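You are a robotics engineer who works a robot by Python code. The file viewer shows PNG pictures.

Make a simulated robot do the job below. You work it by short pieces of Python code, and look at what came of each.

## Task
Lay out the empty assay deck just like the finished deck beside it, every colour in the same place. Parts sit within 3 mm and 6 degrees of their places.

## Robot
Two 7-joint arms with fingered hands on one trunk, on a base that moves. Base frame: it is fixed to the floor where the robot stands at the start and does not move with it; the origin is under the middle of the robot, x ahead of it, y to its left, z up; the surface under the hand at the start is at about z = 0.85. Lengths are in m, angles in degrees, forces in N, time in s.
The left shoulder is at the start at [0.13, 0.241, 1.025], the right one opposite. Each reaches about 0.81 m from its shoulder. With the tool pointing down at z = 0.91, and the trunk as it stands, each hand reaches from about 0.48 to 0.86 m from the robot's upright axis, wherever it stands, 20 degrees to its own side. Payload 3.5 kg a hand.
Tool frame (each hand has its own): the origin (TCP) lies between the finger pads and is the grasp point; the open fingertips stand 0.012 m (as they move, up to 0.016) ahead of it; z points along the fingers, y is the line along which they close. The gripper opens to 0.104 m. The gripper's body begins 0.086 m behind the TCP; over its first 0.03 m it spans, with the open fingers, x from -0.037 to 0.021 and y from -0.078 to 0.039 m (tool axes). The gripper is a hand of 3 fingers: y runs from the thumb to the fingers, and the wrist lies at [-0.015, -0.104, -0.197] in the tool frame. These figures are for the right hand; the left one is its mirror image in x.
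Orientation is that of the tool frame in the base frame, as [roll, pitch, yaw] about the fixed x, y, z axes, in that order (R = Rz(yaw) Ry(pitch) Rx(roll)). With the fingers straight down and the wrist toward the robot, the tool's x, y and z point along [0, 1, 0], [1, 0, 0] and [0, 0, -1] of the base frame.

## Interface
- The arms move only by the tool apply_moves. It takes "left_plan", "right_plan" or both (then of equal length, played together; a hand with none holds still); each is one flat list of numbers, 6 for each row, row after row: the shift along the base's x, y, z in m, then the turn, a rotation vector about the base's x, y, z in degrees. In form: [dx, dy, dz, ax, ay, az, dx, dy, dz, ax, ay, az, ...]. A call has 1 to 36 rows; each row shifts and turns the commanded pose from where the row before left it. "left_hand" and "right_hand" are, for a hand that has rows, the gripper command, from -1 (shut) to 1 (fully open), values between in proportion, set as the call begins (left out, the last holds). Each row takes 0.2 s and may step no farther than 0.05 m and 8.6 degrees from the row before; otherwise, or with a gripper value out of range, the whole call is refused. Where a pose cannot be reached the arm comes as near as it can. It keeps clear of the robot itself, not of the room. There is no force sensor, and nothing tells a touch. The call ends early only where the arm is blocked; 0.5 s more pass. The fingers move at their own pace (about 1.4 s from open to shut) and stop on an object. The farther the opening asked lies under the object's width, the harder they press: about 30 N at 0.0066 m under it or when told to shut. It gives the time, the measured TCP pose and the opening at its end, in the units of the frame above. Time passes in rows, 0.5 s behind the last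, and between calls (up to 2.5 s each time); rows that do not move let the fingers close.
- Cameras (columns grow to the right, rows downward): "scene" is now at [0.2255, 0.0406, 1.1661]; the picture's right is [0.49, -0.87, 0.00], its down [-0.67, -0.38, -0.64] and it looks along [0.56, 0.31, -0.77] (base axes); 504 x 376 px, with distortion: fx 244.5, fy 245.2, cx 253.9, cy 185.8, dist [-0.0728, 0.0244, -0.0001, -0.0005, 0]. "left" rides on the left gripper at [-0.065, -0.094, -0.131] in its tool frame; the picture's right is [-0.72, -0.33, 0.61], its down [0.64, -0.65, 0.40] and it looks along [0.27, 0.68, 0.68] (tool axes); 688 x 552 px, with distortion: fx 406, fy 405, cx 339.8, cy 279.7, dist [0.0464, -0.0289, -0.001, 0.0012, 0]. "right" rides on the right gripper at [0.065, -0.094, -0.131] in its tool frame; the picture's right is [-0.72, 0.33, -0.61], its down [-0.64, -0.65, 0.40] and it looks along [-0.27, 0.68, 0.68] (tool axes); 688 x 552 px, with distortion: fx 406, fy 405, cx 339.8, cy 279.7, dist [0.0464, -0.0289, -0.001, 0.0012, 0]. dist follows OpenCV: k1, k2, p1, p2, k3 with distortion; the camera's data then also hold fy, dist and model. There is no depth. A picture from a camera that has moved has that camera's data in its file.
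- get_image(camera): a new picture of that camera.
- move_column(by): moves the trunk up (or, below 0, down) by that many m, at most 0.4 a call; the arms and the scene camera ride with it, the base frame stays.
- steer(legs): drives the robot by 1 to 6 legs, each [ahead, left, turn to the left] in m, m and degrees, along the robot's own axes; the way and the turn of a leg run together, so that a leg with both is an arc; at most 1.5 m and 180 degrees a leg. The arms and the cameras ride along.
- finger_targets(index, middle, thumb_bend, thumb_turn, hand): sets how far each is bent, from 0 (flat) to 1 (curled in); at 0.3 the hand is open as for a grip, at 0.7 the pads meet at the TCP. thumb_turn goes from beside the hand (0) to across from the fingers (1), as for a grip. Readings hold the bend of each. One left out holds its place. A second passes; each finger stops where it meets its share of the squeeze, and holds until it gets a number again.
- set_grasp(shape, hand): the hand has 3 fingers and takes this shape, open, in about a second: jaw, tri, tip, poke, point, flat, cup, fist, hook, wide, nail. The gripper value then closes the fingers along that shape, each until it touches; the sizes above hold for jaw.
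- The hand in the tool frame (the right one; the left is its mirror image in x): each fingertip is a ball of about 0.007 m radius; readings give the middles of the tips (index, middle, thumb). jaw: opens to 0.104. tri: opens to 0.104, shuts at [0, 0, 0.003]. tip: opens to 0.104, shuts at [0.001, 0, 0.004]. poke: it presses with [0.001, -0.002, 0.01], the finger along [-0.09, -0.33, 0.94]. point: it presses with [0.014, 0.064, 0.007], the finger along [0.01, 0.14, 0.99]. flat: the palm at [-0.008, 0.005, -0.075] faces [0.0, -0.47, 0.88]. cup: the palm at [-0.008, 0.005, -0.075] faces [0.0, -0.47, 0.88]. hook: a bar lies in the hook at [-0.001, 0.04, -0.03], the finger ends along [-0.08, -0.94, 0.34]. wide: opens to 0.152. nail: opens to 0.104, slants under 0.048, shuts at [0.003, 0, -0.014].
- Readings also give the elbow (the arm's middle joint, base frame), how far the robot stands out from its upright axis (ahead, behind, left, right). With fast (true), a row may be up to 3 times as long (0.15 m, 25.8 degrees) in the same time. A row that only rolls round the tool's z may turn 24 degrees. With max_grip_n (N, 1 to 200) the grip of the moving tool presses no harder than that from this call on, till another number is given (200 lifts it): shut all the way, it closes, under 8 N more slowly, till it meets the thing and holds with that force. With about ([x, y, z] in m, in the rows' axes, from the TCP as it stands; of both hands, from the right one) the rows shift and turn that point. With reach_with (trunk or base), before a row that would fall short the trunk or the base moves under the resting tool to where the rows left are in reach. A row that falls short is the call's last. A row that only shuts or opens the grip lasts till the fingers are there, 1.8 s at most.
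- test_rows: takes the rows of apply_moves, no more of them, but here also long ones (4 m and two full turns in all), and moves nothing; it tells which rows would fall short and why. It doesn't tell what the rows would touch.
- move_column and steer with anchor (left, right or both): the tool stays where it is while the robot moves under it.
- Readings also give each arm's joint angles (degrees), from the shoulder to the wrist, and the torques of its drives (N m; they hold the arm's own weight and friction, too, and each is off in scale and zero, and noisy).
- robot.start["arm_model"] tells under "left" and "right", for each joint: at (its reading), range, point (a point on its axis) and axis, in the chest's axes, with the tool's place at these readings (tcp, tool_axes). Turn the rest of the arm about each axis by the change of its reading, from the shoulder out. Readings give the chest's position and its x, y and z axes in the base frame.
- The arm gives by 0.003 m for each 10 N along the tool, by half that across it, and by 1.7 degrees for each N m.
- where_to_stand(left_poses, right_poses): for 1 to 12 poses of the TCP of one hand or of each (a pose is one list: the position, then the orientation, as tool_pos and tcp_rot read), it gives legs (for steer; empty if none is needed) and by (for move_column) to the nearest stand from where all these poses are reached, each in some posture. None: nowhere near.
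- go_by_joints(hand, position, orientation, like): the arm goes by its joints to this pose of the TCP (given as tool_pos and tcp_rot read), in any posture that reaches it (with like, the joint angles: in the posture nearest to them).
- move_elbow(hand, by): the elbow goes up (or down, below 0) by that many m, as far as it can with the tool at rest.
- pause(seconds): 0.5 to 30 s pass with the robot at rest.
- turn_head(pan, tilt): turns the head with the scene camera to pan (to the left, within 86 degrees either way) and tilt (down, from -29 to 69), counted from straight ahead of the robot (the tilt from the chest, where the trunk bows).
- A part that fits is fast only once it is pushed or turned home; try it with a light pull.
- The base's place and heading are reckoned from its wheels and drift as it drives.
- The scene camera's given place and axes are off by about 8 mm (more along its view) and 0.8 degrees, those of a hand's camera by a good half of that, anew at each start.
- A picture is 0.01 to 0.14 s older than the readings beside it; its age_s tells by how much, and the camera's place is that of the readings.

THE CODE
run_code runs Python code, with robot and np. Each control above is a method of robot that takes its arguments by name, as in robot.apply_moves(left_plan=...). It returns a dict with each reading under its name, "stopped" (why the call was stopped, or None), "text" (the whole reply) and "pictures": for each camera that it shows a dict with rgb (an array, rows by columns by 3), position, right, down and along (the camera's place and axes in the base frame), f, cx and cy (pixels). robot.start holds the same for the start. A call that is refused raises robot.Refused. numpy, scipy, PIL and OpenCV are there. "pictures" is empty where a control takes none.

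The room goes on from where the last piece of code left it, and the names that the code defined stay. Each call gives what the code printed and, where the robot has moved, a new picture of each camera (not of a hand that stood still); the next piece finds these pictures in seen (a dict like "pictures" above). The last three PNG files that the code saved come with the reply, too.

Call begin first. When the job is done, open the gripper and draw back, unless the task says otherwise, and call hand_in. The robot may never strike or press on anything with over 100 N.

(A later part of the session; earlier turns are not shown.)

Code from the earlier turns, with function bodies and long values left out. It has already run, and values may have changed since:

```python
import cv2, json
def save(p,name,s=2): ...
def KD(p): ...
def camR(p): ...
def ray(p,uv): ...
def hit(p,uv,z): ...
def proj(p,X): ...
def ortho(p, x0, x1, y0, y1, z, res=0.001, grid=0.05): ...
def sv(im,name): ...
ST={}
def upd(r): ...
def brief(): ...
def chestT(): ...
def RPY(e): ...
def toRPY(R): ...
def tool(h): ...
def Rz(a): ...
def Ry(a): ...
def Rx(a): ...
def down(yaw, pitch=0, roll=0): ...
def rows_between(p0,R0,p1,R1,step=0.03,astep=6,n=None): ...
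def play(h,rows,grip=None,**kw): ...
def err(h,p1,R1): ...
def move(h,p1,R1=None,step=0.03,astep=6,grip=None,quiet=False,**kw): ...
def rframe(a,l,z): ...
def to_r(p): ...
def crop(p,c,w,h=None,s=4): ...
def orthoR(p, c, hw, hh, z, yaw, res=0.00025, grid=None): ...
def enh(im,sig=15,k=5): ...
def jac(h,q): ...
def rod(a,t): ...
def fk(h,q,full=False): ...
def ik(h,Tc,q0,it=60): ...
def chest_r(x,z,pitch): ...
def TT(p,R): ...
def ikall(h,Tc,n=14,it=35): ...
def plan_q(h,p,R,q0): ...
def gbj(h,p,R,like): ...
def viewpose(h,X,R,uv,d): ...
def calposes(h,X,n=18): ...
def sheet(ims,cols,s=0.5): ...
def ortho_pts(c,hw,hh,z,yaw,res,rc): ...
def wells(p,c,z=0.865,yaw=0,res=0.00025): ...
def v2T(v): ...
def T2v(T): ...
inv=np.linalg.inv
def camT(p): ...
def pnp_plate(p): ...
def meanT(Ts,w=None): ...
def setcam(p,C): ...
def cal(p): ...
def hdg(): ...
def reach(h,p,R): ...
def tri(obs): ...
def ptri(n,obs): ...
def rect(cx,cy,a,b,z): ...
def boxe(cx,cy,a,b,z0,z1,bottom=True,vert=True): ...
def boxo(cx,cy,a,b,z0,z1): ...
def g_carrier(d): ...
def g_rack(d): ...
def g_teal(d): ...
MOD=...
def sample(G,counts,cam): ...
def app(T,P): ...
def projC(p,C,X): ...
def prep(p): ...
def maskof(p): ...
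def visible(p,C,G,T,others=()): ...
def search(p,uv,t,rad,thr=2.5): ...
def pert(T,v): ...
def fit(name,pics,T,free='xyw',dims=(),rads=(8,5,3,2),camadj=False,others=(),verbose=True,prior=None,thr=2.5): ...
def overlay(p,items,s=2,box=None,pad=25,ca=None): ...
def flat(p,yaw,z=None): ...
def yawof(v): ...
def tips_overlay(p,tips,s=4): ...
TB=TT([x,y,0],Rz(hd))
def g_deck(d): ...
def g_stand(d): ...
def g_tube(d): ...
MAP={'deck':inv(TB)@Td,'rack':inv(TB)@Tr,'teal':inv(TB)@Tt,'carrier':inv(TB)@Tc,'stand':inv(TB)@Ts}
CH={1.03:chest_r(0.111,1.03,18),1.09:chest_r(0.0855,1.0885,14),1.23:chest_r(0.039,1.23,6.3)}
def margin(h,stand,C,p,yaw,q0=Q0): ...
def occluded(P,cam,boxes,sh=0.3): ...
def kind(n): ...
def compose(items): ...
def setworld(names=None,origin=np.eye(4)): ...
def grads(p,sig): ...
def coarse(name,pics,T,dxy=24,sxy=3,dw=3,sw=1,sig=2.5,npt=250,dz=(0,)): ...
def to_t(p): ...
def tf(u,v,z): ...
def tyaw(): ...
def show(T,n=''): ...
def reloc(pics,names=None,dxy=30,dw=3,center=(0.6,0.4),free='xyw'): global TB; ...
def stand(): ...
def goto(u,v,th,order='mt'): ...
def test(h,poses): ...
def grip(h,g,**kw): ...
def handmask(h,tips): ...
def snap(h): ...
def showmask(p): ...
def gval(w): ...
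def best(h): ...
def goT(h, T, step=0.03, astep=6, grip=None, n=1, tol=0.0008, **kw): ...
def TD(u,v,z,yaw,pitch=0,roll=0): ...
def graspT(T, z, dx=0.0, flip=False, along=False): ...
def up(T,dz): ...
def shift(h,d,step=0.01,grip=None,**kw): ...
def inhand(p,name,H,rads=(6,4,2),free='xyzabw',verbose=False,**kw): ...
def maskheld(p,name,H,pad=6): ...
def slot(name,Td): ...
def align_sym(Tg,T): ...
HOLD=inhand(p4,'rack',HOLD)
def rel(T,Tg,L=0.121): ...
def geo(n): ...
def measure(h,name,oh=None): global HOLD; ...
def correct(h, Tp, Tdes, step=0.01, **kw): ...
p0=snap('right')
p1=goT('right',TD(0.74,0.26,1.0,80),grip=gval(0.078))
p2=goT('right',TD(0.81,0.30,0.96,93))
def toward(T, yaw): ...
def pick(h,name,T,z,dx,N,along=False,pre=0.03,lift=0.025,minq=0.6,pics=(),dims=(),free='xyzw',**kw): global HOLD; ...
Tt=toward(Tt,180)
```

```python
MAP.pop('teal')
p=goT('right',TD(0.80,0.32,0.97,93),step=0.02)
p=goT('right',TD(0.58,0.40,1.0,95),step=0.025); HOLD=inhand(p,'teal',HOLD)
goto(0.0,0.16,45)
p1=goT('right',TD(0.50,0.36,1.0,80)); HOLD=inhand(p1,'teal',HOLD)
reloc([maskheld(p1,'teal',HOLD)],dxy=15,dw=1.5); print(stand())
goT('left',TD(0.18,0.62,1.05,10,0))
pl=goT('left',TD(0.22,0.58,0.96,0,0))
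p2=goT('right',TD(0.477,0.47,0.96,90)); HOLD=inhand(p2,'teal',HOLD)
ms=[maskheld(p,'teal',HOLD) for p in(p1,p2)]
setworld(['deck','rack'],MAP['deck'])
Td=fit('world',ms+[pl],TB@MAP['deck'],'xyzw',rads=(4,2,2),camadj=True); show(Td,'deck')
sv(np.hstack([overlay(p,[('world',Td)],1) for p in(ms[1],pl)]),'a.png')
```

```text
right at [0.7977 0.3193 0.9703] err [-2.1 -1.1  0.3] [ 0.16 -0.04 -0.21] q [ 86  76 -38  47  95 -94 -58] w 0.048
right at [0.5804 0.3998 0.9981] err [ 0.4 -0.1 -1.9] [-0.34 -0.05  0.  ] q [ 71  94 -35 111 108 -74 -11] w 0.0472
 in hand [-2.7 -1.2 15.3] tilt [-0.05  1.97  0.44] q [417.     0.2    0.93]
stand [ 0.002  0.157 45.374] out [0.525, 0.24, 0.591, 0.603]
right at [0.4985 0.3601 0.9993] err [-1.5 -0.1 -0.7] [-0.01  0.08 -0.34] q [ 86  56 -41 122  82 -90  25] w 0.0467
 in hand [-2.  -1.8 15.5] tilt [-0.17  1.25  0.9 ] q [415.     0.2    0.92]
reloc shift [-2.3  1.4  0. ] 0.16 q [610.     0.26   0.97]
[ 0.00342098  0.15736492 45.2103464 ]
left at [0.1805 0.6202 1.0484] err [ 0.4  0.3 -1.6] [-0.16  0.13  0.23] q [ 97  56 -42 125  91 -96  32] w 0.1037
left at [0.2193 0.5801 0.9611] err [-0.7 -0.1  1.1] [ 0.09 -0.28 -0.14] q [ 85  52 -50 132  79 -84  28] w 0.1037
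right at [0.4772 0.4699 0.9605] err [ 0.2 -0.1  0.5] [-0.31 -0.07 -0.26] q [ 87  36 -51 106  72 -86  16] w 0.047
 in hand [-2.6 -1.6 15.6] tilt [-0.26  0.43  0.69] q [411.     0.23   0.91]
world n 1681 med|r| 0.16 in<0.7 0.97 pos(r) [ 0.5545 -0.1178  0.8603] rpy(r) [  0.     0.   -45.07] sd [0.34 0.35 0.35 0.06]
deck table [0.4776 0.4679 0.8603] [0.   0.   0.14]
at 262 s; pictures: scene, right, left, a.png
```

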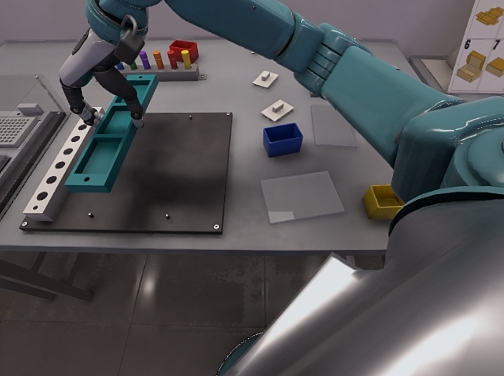

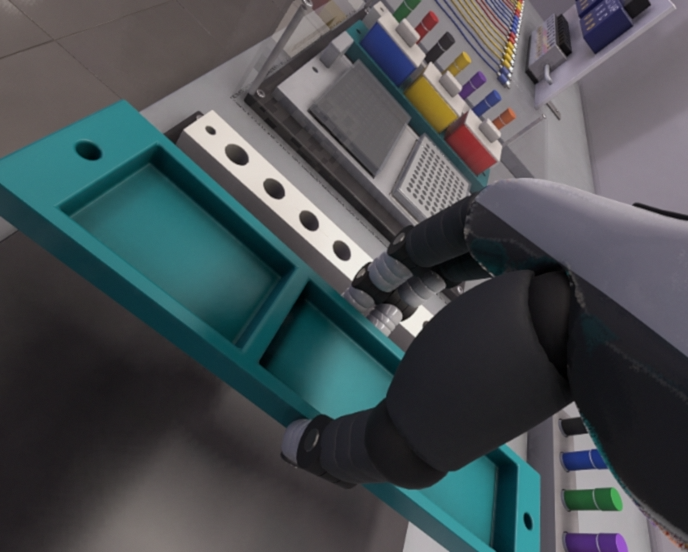

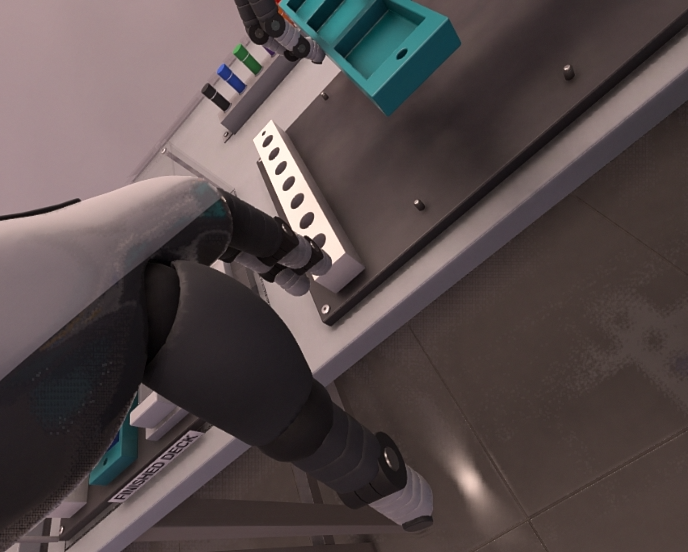

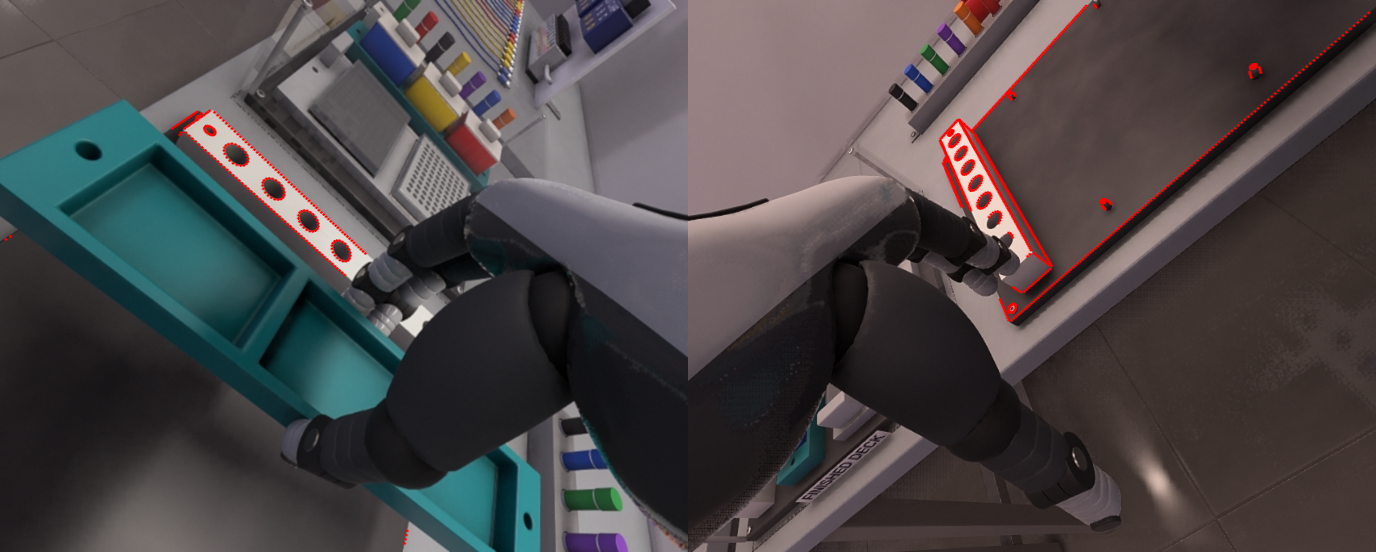

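```python
def measure(h,name,oh=None,tgt=None,L=0.121,wo=0.6,hfree='xyzabw',hprior=None,rads=(6,4,2)):
    global HOLD
    p=snap(h); HOLD=inhand(p,name,HOLD,free=hfree,prior=hprior,rads=rads); Tp=p['T']@HOLD
    tgt=tgt or (lambda D:slot(name,D))
    Tg=align_sym(tgt(Td),Tp); print('own:',end=''); M=rel(Tp,Tg,L)
    if oh:
        q=snap(oh); pri=dict(x=.8,y=.8,z=.8,w=.2,a=.2,b=.2)
        D=fit('world',[q],Td,'xyzw',rads=(3,2),prior=pri,others=[(geo(name),Tp)],verbose=False); q1=fit.q
        P=fit(name,[q],D@inv(Td)@Tp,'xyzabw',rads=(3,2),prior=pri,verbose=False)
        print('other:',np.round(q1,2),np.round(fit.q,2),end=''); M2=rel(P,align_sym(tgt(D),Tp),L); measure.q=q; measure.D=D; measure.P=P
        M=meanT([M,M2],[1-wo,wo])
    return Tg@M,Tg,p
Tg=align_sym(slot('teal',Td),p2['T']@HOLD)
goT('right',up(Tg,0.045)@inv(HOLD),step=0.015)
Tp,Tg,p=measure('right','teal','left')
correct('right',Tp,up(Tg,0.025),0.006)
Tp,Tg,p=measure('right','teal','left')
def sideview(p,c,yaw,hw=0.1,z0=-0.03,z1=0.12,res=0.00025):
    # vertical plane through c, spanned by heading yaw (to the picture's left) and z
    l=np.arange(hw,-hw,-res); z=np.arange(z1,z0,-res); Z,L=np.meshgrid(z,l,indexing='ij')
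    X=np.array(c)+L.ravel()[:,None]*Rz(yaw)[:,0]+Z.ravel()[:,None]*[0,0,1]; uv=proj(p,X).astype(np.float32)
    im=cv2.remap(np.asarray(p['rgb']).astype(np.uint8),uv[:,0].reshape(Z.shape),uv[:,1].reshape(Z.shape),cv2.INTER_CUBIC)
    for gz in np.arange(z0,z1,0.01):
        r=int((z1-gz)/res); cv2.putText(im,'%.0f'%(gz*1000),(0,r+4),0,0.4,(255,255,0),1)
        for gl in np.arange(-hw,hw,0.01): cv2.drawMarker(im,(int((hw-gl)/res),r),(0,255,0),cv2.MARKER_CROSS,5,1)
    for gl in np.arange(-hw,hw,0.01): cv2.putText(im,'%.0f'%(gl*1000),(int((hw-gl)/res)-10,12),0,0.4,(255,255,0),1)
    return im
sv(sideview(measure.q,p['T'][:3,3],tyaw()+90),'b.png')
sv(overlay(measure.q,[('world',measure.D),('teal',measure.P)],3,box=(200,0,600,330)),'a.png')
```

```text
right at [0.4751 0.5201 0.9192] err [ 0.3  0.5 -1.6] [0.18 0.2  0.45] q [ 84  29 -55  97  66 -80  12] w 0.0462
 in hand [-2.6 -1.7 15.5] tilt [0.12 0.57 0.62] q [413.     0.22   0.94]
own: rel mid [-0.43 -0.55 43.49] ends [-0.44  0.55 44.13] [-0.42 -1.65 42.85] rpy [ 0.16 -0.3   0.52]
other: [769.     0.22   0.9 ] [597.     0.16   0.95] rel mid [-0.53  0.05 43.93] ends [-0.54  1.19 44.88] [-0.52 -1.1  42.98] rpy [ 0.17 -0.45  0.54]
 in hand [-2.7 -1.7 15.4] tilt [0.13 0.64 0.61] q [413.     0.23   0.94]
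own: rel mid [-1.36  0.51 25.58] ends [-1.36  0.69 25.4 ] [-1.36  0.32 25.76] rpy [0.22 0.08 0.09]
other: [762.     0.24   0.88] [591.     0.15   0.97] rel mid [-0.93  1.11 25.53] ends [-0.93  1.32 25.61] [-0.93  0.91 25.45] rpy [ 0.23 -0.04  0.1 ]
at 265 s; pictures: scene, right, b.png, a.png
```

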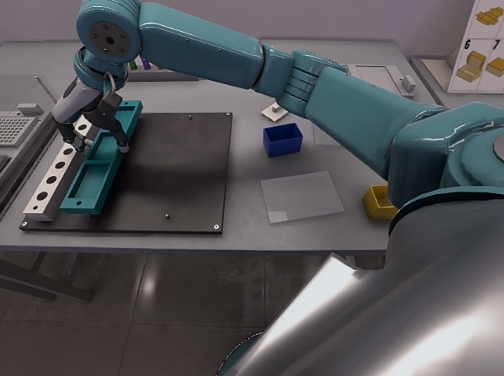

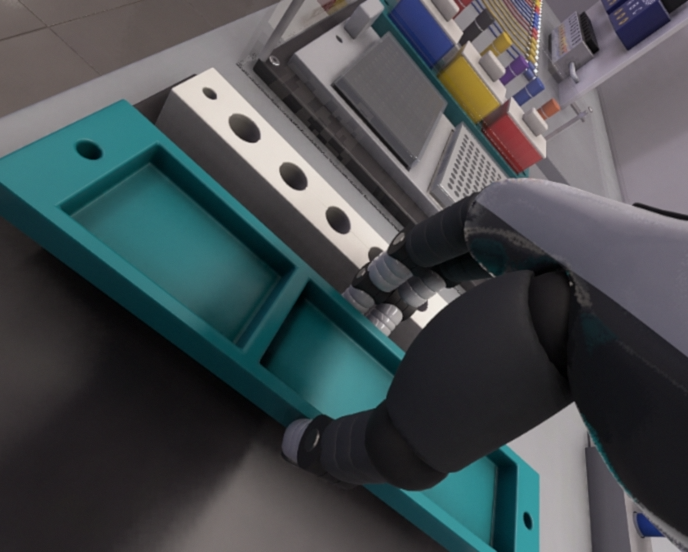

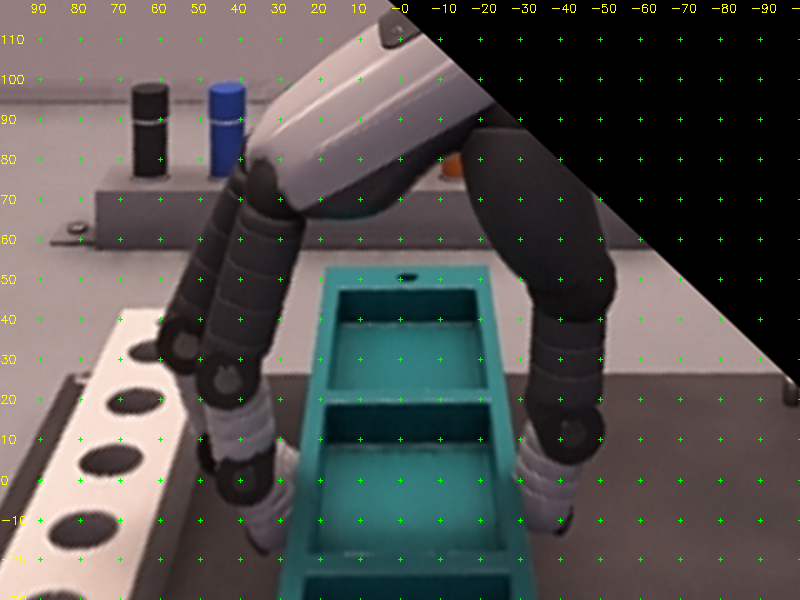

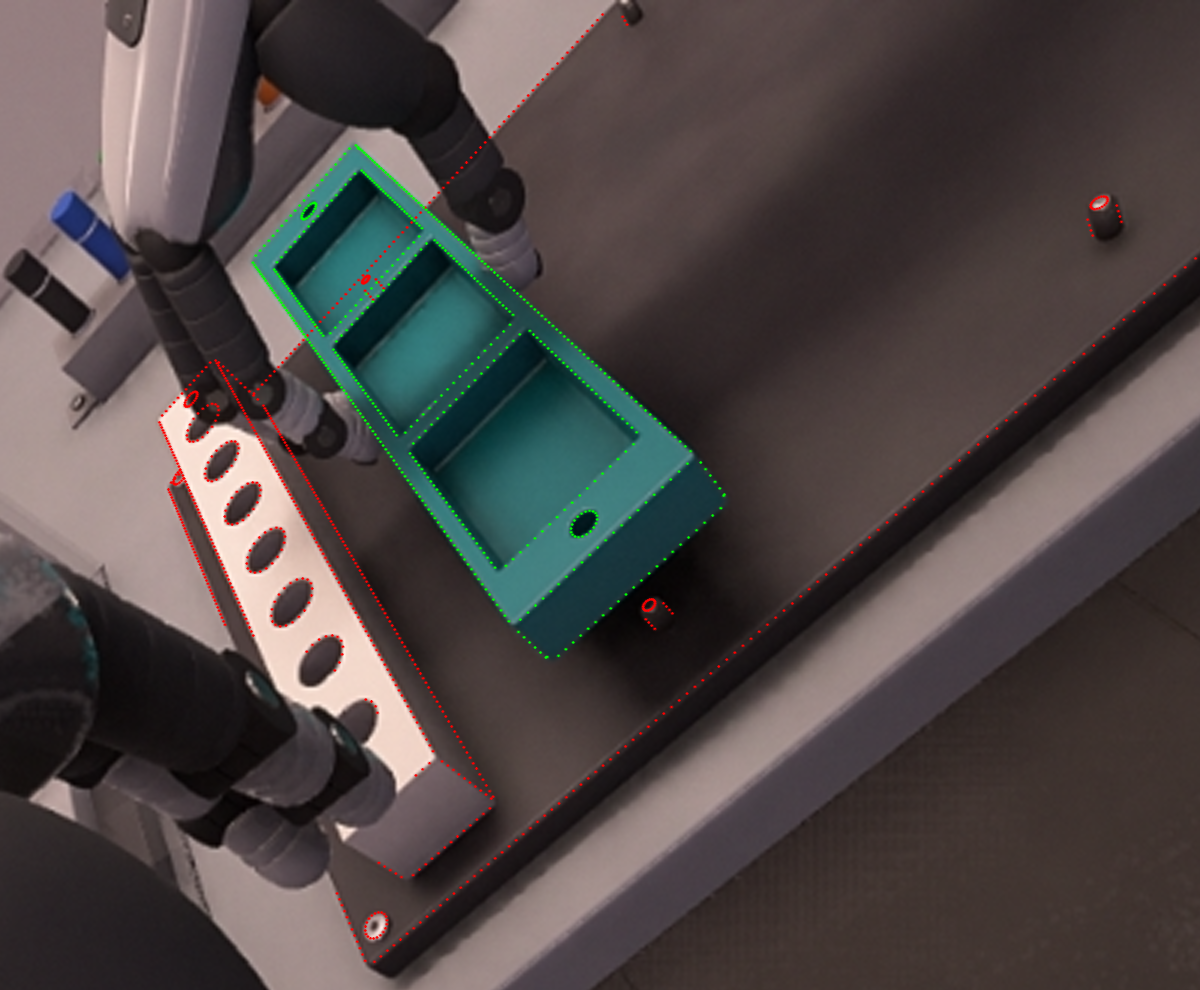

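```python
def settle(h,name,oh,zh,tol=0.6,n=5,L=0.121,gain=0.75,**kw):
    for k in range(n):
        Tp,Tg,p=measure(h,name,oh,L=L,**kw); M=inv(Tg)@Tp
        e=[app(M,[s*L,0,0])-[s*L,0,zh] for s in(1,-1)]
        if max(np.linalg.norm(x[:2]) for x in e)*1000<tol and abs(M[2,3]-zh)<0.0015: break
        if k==n-1: break
        Td_=up(Tg,zh); g=1 if np.linalg.norm(Td_[:3,3]-Tp[:3,3])>0.003 else gain
        correct(h,Tp,meanT([Tp,Td_],[1-g+1e-9,g]),0.005)
    return Tp,Tg,p
Tp,Tg,p=settle('right','teal','left',0.013,0.8)
shift('right',[0,0,-0.006],0.002); Tp,Tg,p=measure('right','teal','left')
M=inv(Tg)@Tp
if M[2,3]<0.0085 and abs(toRPY(M[:3,:3])[1])<0.7:
    shift('right',[0,0,-M[2,3]+0.0025],0.002); Tp,Tg,p=measure('right','teal','left')
    shift('right',[0,0,-0.002],0.002); Tp,Tg,p=measure('right','teal','left')
sv(overlay(measure.q,[('world',measure.D),('teal',measure.P)],3,box=(200,0,600,330)),'a.png')
```

```text
in hand [-2.7 -1.7 15.5] tilt [0.13 0.63 0.61] q [413.     0.23   0.95]
own: rel mid [-1.36  0.5  25.57] ends [-1.36  0.68 25.39] [-1.36  0.33 25.76] rpy [0.22 0.09 0.08]
other: [764.     0.23   0.88] [592.     0.15   0.97] rel mid [-0.95  1.11 25.52] ends [-0.95  1.32 25.6 ] [-0.95  0.91 25.45] rpy [ 0.23 -0.04  0.1 ]
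 in hand [-2.6 -1.7 15.4] tilt [0.14 0.61 0.61] q [412.     0.21   0.93]
own: rel mid [-0.26  0.2  14.51] ends [-0.26  0.45 14.02] [-0.25 -0.04 15.  ] rpy [-0.26  0.23  0.12]
other: [737.     0.22   0.9 ] [591.     0.14   0.96] rel mid [-0.07  0.77 14.08] ends [-0.07  0.96 14.05] [-0.07  0.58 14.12] rpy [-0.25  0.02  0.09]
 in hand [-2.6 -1.7 15.5] tilt [-0.06  0.85  0.67] q [415.     0.21   0.94]
own: rel mid [ 0.   -0.52  7.07] ends [ 0.   -0.52  7.22] [ 0.   -0.52  6.91] rpy [-0.47 -0.07  0.  ]
other: [733.     0.23   0.9 ] [592.     0.15   0.97] rel mid [0.28 0.41 7.09] ends [0.28 0.3  7.61] [0.28 0.51 6.57] rpy [-0.47 -0.25 -0.05]
 in hand [-2.7 -1.7 15.5] tilt [-0.07  0.97  0.56] q [416.     0.19   0.96]
own: rel mid [0.12 0.22 3.27] ends [0.12 0.33 3.65] [0.12 0.11 2.9 ] rpy [-0.48 -0.18  0.05]
other: [736.     0.23   0.88] [589.     0.15   0.97] rel mid [0.38 0.2  3.12] ends [0.38 0.31 3.89] [0.39 0.09 2.36] rpy [-0.47 -0.36  0.05]
 in hand [-2.8 -1.7 15.5] tilt [0.03 0.74 0.49] q [414.     0.19   0.94]
own: rel mid [ 0.6  -0.5   1.41] ends [ 0.59 -0.06  1.24] [ 0.6  -0.94  1.58] rpy [-0.36  0.08  0.21]
other: [732.     0.21   0.91] [598.     0.14   0.96] rel mid [0.47 0.06 1.65] ends [0.47 0.32 1.95] [ 0.47 -0.2   1.34] rpy [-0.35 -0.14  0.12]
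at 268 s; pictures: scene, right, a.png
```

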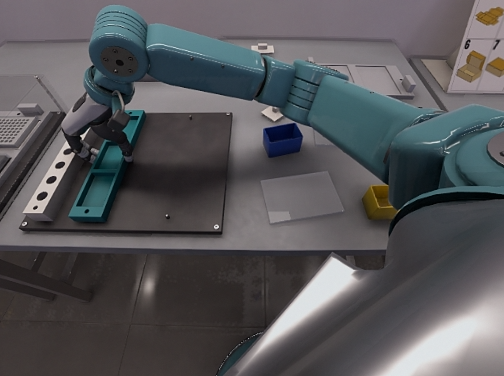

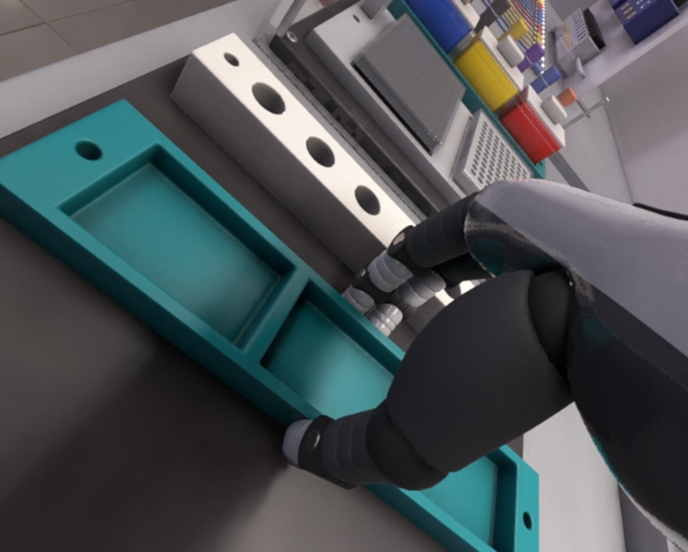

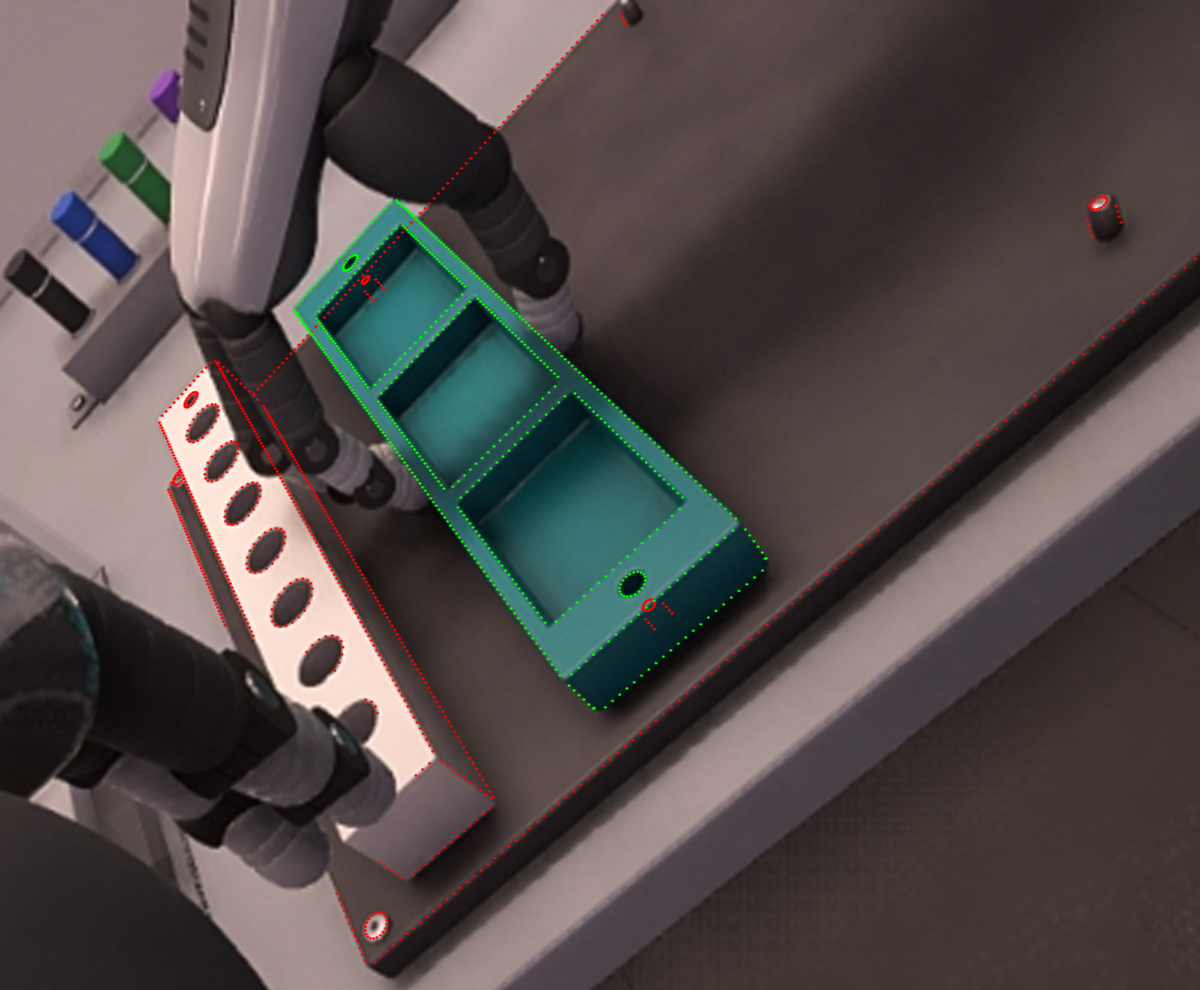

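```python
shift('right',[0,0,-0.0005])
grip('right',gval(0.066)); print(ST['right_grip_width'])
shift('right',[0,0,0.07],0.012)
p=snap('right'); q=snap('left')
T=fit('teal',[p,q],Tp,'xyzabw',rads=(4,2),camadj=True)
D=fit('world',[p,q],Td,'xyzw',rads=(3,2),camadj=True,others=[(geo('teal'),T)]); rel(T,align_sym(slot('teal',D),T))
MAP['teal']=MAP['deck']@inv(D)@T
sv(np.hstack([overlay(x,[('world',D),('teal',T)],1) for x in(p,q)]),'a.png')
for z in(1.03,1.09):
  for th in(0,15,30,45):
    o=[]
    for v in np.arange(-0.15,0.36,0.05):
        ms=[margin('right',(0.01,v,th),CH[z],[0.7673,-0.0202,zz],0) for zz in(0.85,0.95)]
        o.append((int(min(m for m,q in ms)),int(ms[0][1][3])))
    print(z,th,o)
```

```text
0.069
teal n 1082 med|r| 0.15 in<0.7 0.97 pos(r) [ 0.5895 -0.0823  0.8612] rpy(r) [ -0.14  -0.15 134.93] sd [0.45 0.42 0.42 0.23 0.09 0.06]
world n 1151 med|r| 0.18 in<0.7 0.94 pos(r) [ 0.5547 -0.1178  0.8601] rpy(r) [  0.     0.   -45.02] sd [0.39 0.45 0.44 0.07]
 rel mid [0.38 0.34 1.11] ends [0.38 0.23 1.42] [0.39 0.46 0.79] rpy [-0.14 -0.15 -0.05]
1.03 0 [(-1, 9), (-1, 8), (-1, 15), (15, 41), (26, 52), (34, 58), (34, 62), (35, 63), (36, 62), (37, 59), (39, 53)]
1.03 15 [(18, 42), (29, 58), (27, 68), (26, 75), (26, 80), (27, 83), (28, 85), (29, 84), (31, 82), (33, 78), (34, 72)]
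1.03 30 [(21, 75), (21, 84), (20, 90), (21, 95), (22, 97), (24, 98), (26, 98), (29, 96), (33, 92), (36, 86), (38, 78)]
1.03 45 [(16, 94), (16, 100), (17, 104), (20, 106), (25, 106), (32, 105), (34, 103), (30, 98), (27, 92), (26, 84), (27, 74)]
1.09 0 [(-1, 7), (-1, 6), (-1, 4), (-1, 5), (21, 34), (31, 44), (38, 48), (43, 50), (44, 49), (41, 45), (33, 37)]
1.09 15 [(-1, 12), (28, 43), (34, 56), (33, 65), (34, 71), (34, 74), (36, 76), (37, 76), (39, 74), (41, 70), (43, 63)]
1.09 30 [(28, 65), (27, 75), (27, 82), (28, 87), (30, 90), (32, 92), (36, 92), (39, 90), (44, 86), (47, 81), (49, 73)]
1.09 45 [(23, 86), (23, 93), (26, 97), (29, 100), (35, 101), (42, 101), (41, 99), (35, 95), (32, 89), (30, 82), (30, 72)]
at 272 s; pictures: scene, right, a.png
```

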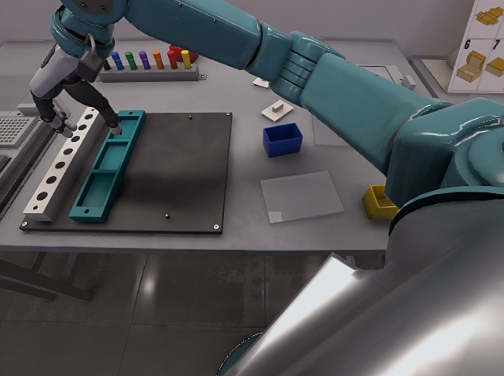

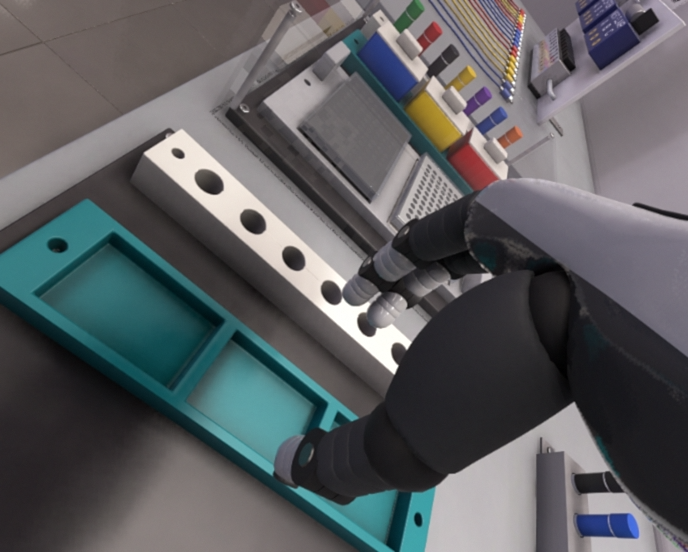

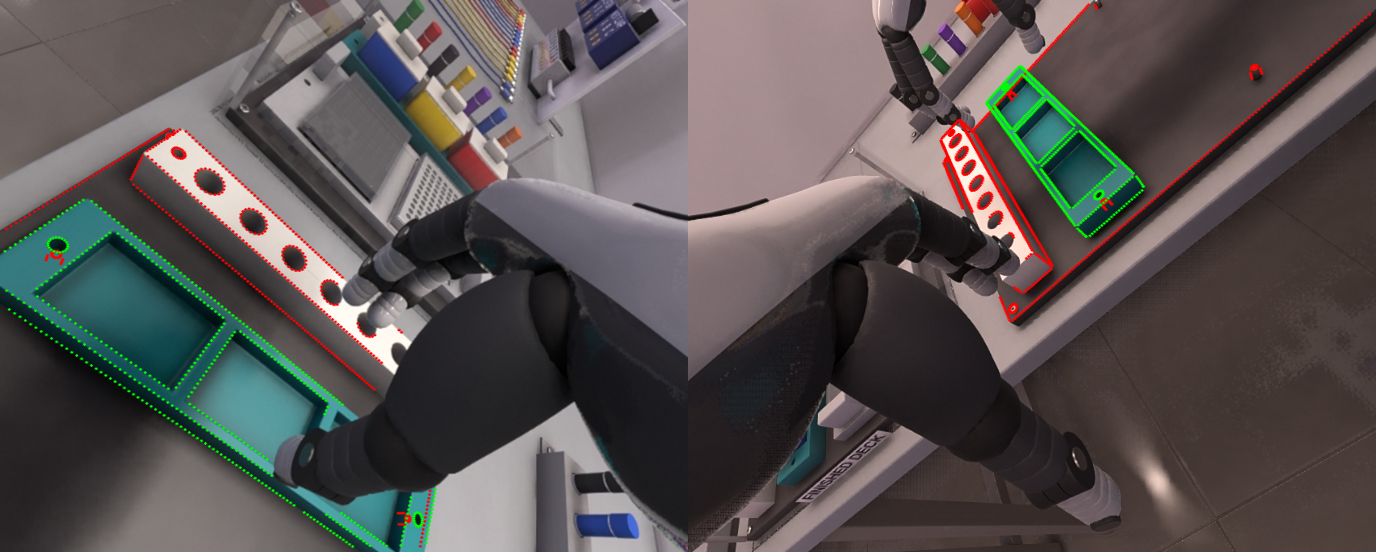

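```python
goT('right',TD(0.5,0.42,1.03,75))
goT('left',TT(rframe(0.45,0.3,1.10),down(hdg()-20)))
goto(0.0,0.04,42)
p0=snap('right'); pl=snap('left'); reloc([p0,pl],dxy=15,dw=1.5); print(stand())
p1=goT('right',TD(0.60,0.05,1.03,20))
r=upd(robot.set_grasp(shape='wide',hand='right')); print(ST['right_grip_width'],ST['right_fingertips'],ST['right_bend'])
ims=[snap('right')]
for g in(0.85,0.7,1):
    grip('right',g); print(g,ST['right_grip_width'],ST['right_fingertips'],ST['right_bend']); ims.append(snap('right'))
sv(sheet([showmask(p) for p in ims],2,0.8),'a.png')
```

```text
right at [0.4986 0.4219 1.0314] err [-1.7  1.6  1.4] [ 0.02  0.05 -0.44] q [ 95  41 -46 111  74 -97  31] w 0.0689
left at [0.1058 0.6887 1.0986] err [-1.8  0.3 -1.4] [ 0.05  0.06 -0.39] q [ 102   67  -37  118   94 -103   30] w 0.1037
stand [ 0.004  0.04  41.81 ] out [0.607, 0.24, 0.586, 0.501]
reloc shift [ 1.2 -0.8  0. ] 0.11 q [3459.      0.23    0.87]
[ 0.00201977  0.04217856 41.6989294 ]
right at [0.6006 0.0513 1.0306] err [0.4 1.3 0.6] [0.15 0.03 0.08] q [  85   80  -35  126   74 -104   58] w 0.0689
0.1503 [[0.0062, 0.0821, -0.0139], [-0.0113, 0.0819, -0.0124], [-0.0005, -0.083, -0.0141]] [0.15, 0.17, 0.0, 1.0]
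0.85 0.1403 [[0.0064, 0.0737, -0.0086], [-0.0117, 0.0769, -0.0075], [0.0003, -0.0749, -0.0068]] [0.21, 0.2, 0.0, 1.0]
0.7 0.1296 [[0.0061, 0.0707, -0.0059], [-0.0102, 0.0721, -0.0041], [0.0001, -0.0719, -0.0055]] [0.23, 0.23, 0.0, 1.0]
1 0.1509 [[0.0063, 0.0831, -0.0143], [-0.0112, 0.0829, -0.0126], [0.0002, -0.0832, -0.0148]] [0.14, 0.16, 0.0, 1.0]
at 283 s; pictures: scene, right, left, a.png
```

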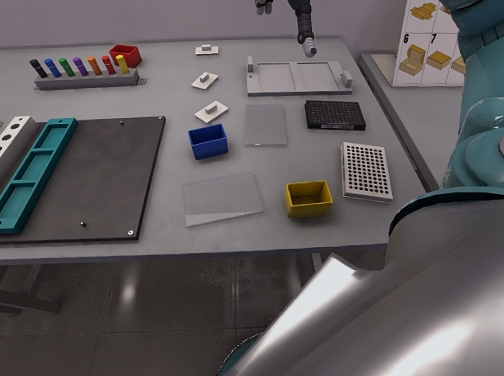

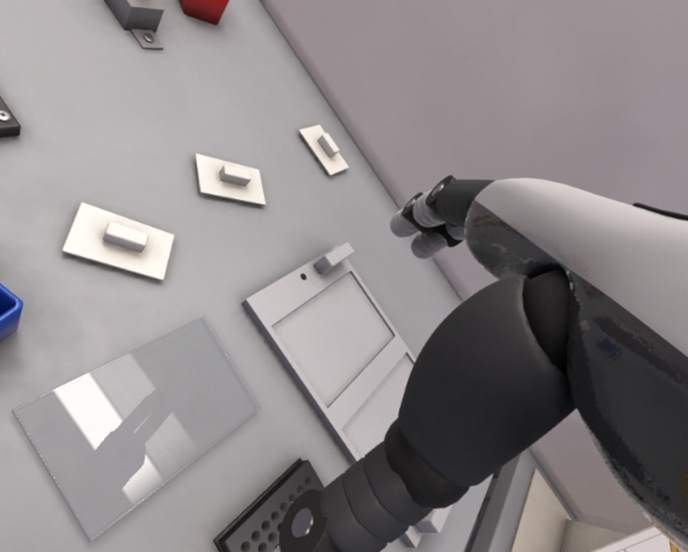

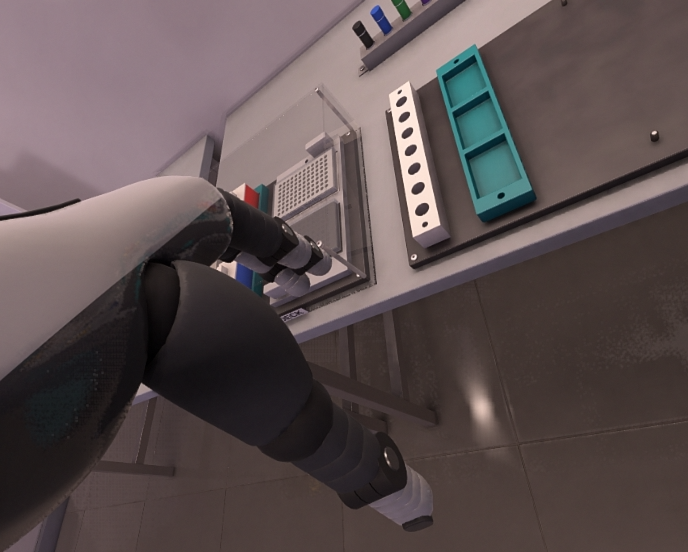

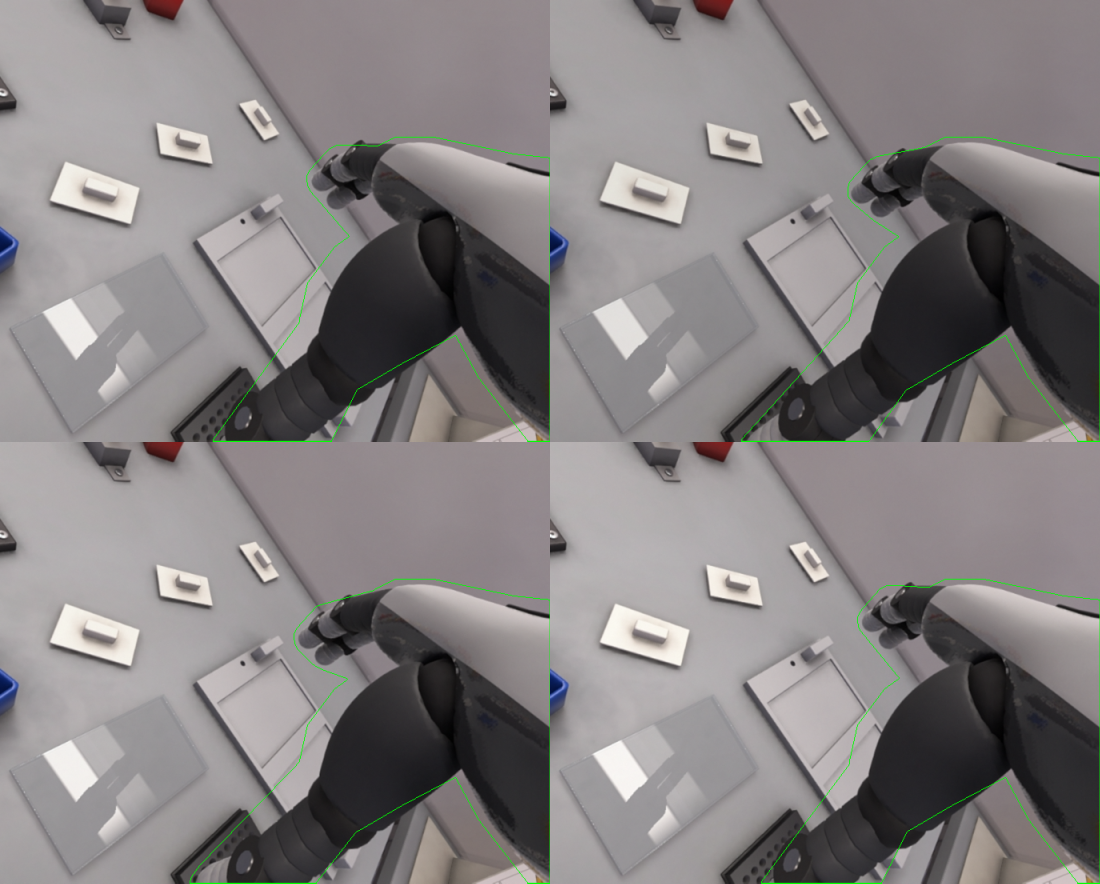

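```python
p1=goT('right',TD(0.70,-0.06,0.98,0))
p2=goT('right',TD(0.765,-0.05,0.93,0))
p3=goT('right',TD(0.767,-0.02,0.89,0))
c=MOD['carrier'][1]; dH=c['H']-11.5; c['H']-=dH; c['hH']-=dH; MAP['carrier'][2,3]+=dH/1000
Tc=fit('carrier',[p1,p2,p3],TB@MAP['carrier'],'xyzw',rads=(5,3,2),camadj=True); show(Tc,'carrier')
sv(sheet([overlay(p,[('carrier',Tc)],1) for p in(p1,p2,p3)],2,1),'a.png')
```

```text
right at [ 0.699  -0.0611  0.9801] err [-0.8 -1.3  0.1] [ 0.12 -0.09 -0.43] q [ 73  98 -43 113  69 -84  58] w 0.151
right at [ 0.7639 -0.0507  0.9294] err [-0.9 -0.9 -0.6] [0.06 0.23 0.18] q [ 69  88 -45  98  62 -77  52] w 0.151
right at [ 0.7673 -0.0201  0.8895] err [ 0.3 -0.  -0.5] [-0.05  0.17  0.12] q [ 66  83 -47  98  56 -75  57] w 0.151
carrier n 1576 med|r| 0.19 in<0.7 0.85 pos(r) [ 0.5294 -0.5551  0.8496] rpy(r) [ 0.    0.   48.52] sd [0.29 0.3  0.29 0.05]
carrier table [ 0.7665 -0.0202  0.8496] [ 0.    0.   90.22]
at 287 s; pictures: scene, right, a.png
```

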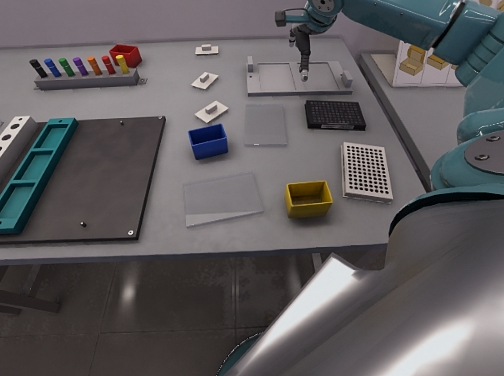

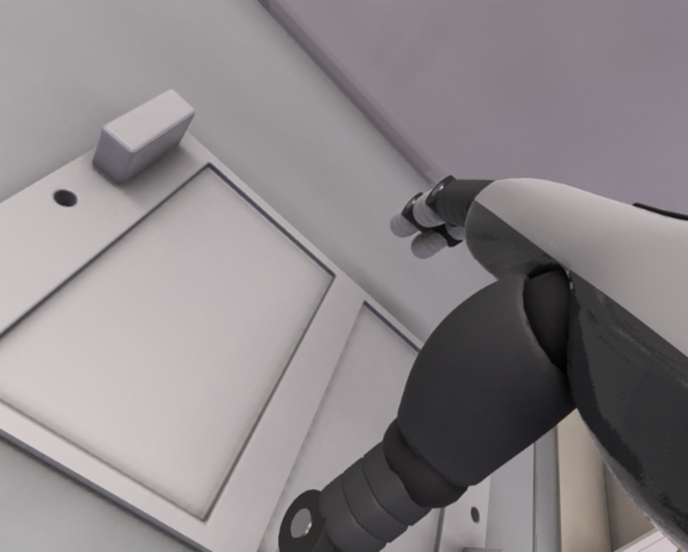

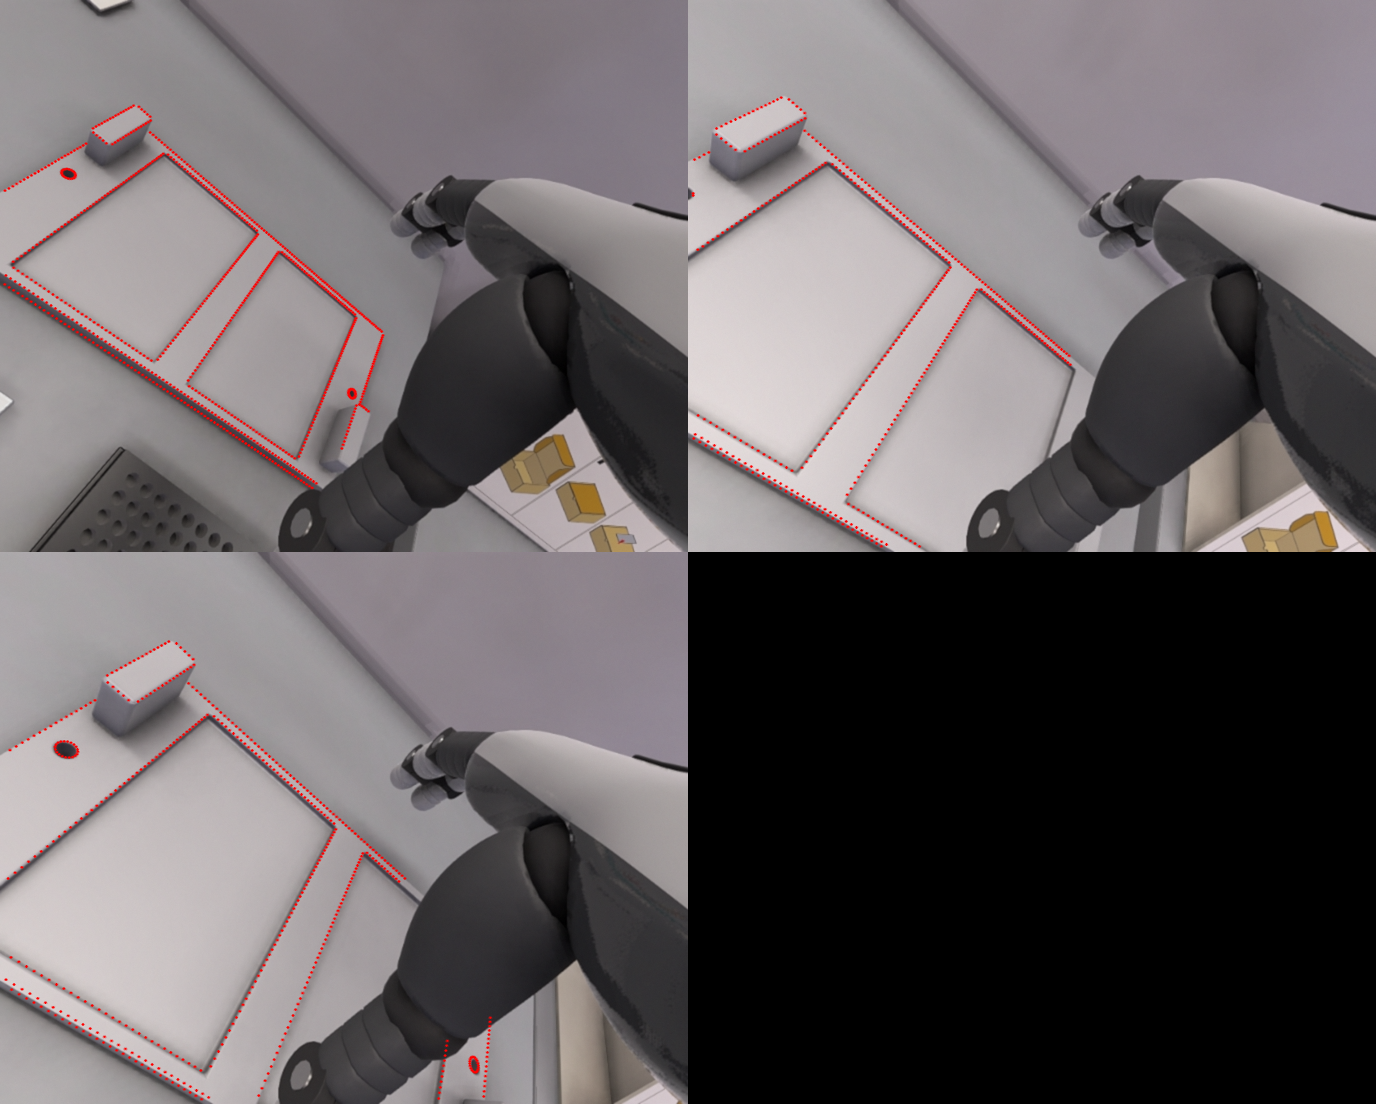

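```python
Tc=toward(Tc,90)
G=graspT(Tc,0.8495,0.002)
pa=goT('right',up(G,0.02),step=0.01,n=2)
T1=fit('carrier',[pa],Tc,'xyw',rads=(4,2)); print('in tool',((inv(pa['T'])@T1)[:3,3]*1000).round(1))
if fit.q[2]>0.6 and abs((inv(pa['T'])@T1)[1,3])<0.0015:
    pb=goT('right',G,step=0.004,n=2)
    T2=fit('carrier',[pb],Tc,'xyw',rads=(4,2)); print('in tool',((inv(pb['T'])@T2)[:3,3]*1000).round(1),ST['right_fingertips'],ST['right_joint torques'])
    grip('right',-1,max_grip_n=25); print(ST['right_grip_width'],ST['right_fingertips'],ST['right_joint torques'])
    p=snap('right'); HOLD=inhand(p,'carrier',inv(pb['T'])@T2,rads=(8,6,4,2)); print(to_t(p['T'][:3,3]))
    shift('right',[0,0,0.006],0.002); print(ST['right_grip_width'],ST['right_fingertips'],ST['right_joint torques'])
    p=snap('right'); HOLD=inhand(p,'carrier',HOLD,rads=(10,8,6,4,2)); show(p['T']@HOLD); print(to_t(p['T'][:3,3]))
    sv(overlay(p,[('carrier',p['T']@HOLD)],2),'a.png')
```

```text
right at [ 0.7652 -0.0174  0.8703] err [-1.4  0.5  0.8] [ 0.08  0.18 -0.06] q [ 64  83 -48  98  55 -73  60] w 0.151
carrier n 475 med|r| 0.29 in<0.7 0.87 pos(r) [ 0.5292 -0.5542  0.8496] rpy(r) [ 0.    0.   48.47] sd [0.06 0.05 0.05]
in tool [-2.3  0.6 20.7]
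right at [ 0.7665 -0.0187  0.85  ] err [ 0.1 -0.5  0.5] [ 0.06 -0.33 -0.13] q [ 62  83 -49  98  53 -69  62] w 0.151
carrier n 431 med|r| 0.27 in<0.7 0.70 pos(r) [ 0.5293 -0.5549  0.8496] rpy(r) [ 0.    0.   48.44] sd [0.06 0.05 0.05]
in tool [-1.4 -0.2  0.4] [[0.0063, 0.0831, -0.0143], [-0.0112, 0.0829, -0.0126], [-0.0003, -0.0835, -0.0153]] [7.88, 8.63, 7.17, -0.01, -0.53, 0.37, -0.05]
0.1445 [[0.0061, 0.0756, -0.0088], [-0.0105, 0.076, -0.0074], [0.0002, -0.0824, -0.0143]] [6.75, 8.09, 5.93, 0.56, -0.25, 0.31, -0.02]
 in hand [-1.  -0.9  1.1] tilt [ 0.33 -0.21  0.03] q [420.     0.35   0.82]
[ 0.76676153 -0.0189773   0.85042254]
0.1279 [[0.0063, 0.065, -0.003], [-0.0116, 0.0655, -0.0028], [-0.0002, -0.0686, -0.0028]] [3.24, 5.09, 1.86, 0.96, 0.21, -0.22, -0.2]
 in hand [-2.5 -2.6  4.7] tilt [ 7.97  1.08 -1.64] q [186.     0.82   0.47]
 table [ 0.763  -0.0213  0.857 ] [ 9.45 -1.38 91.8 ]
[ 0.76567465 -0.01875573  0.86162422]
at 293 s; pictures: scene, right, a.png
```

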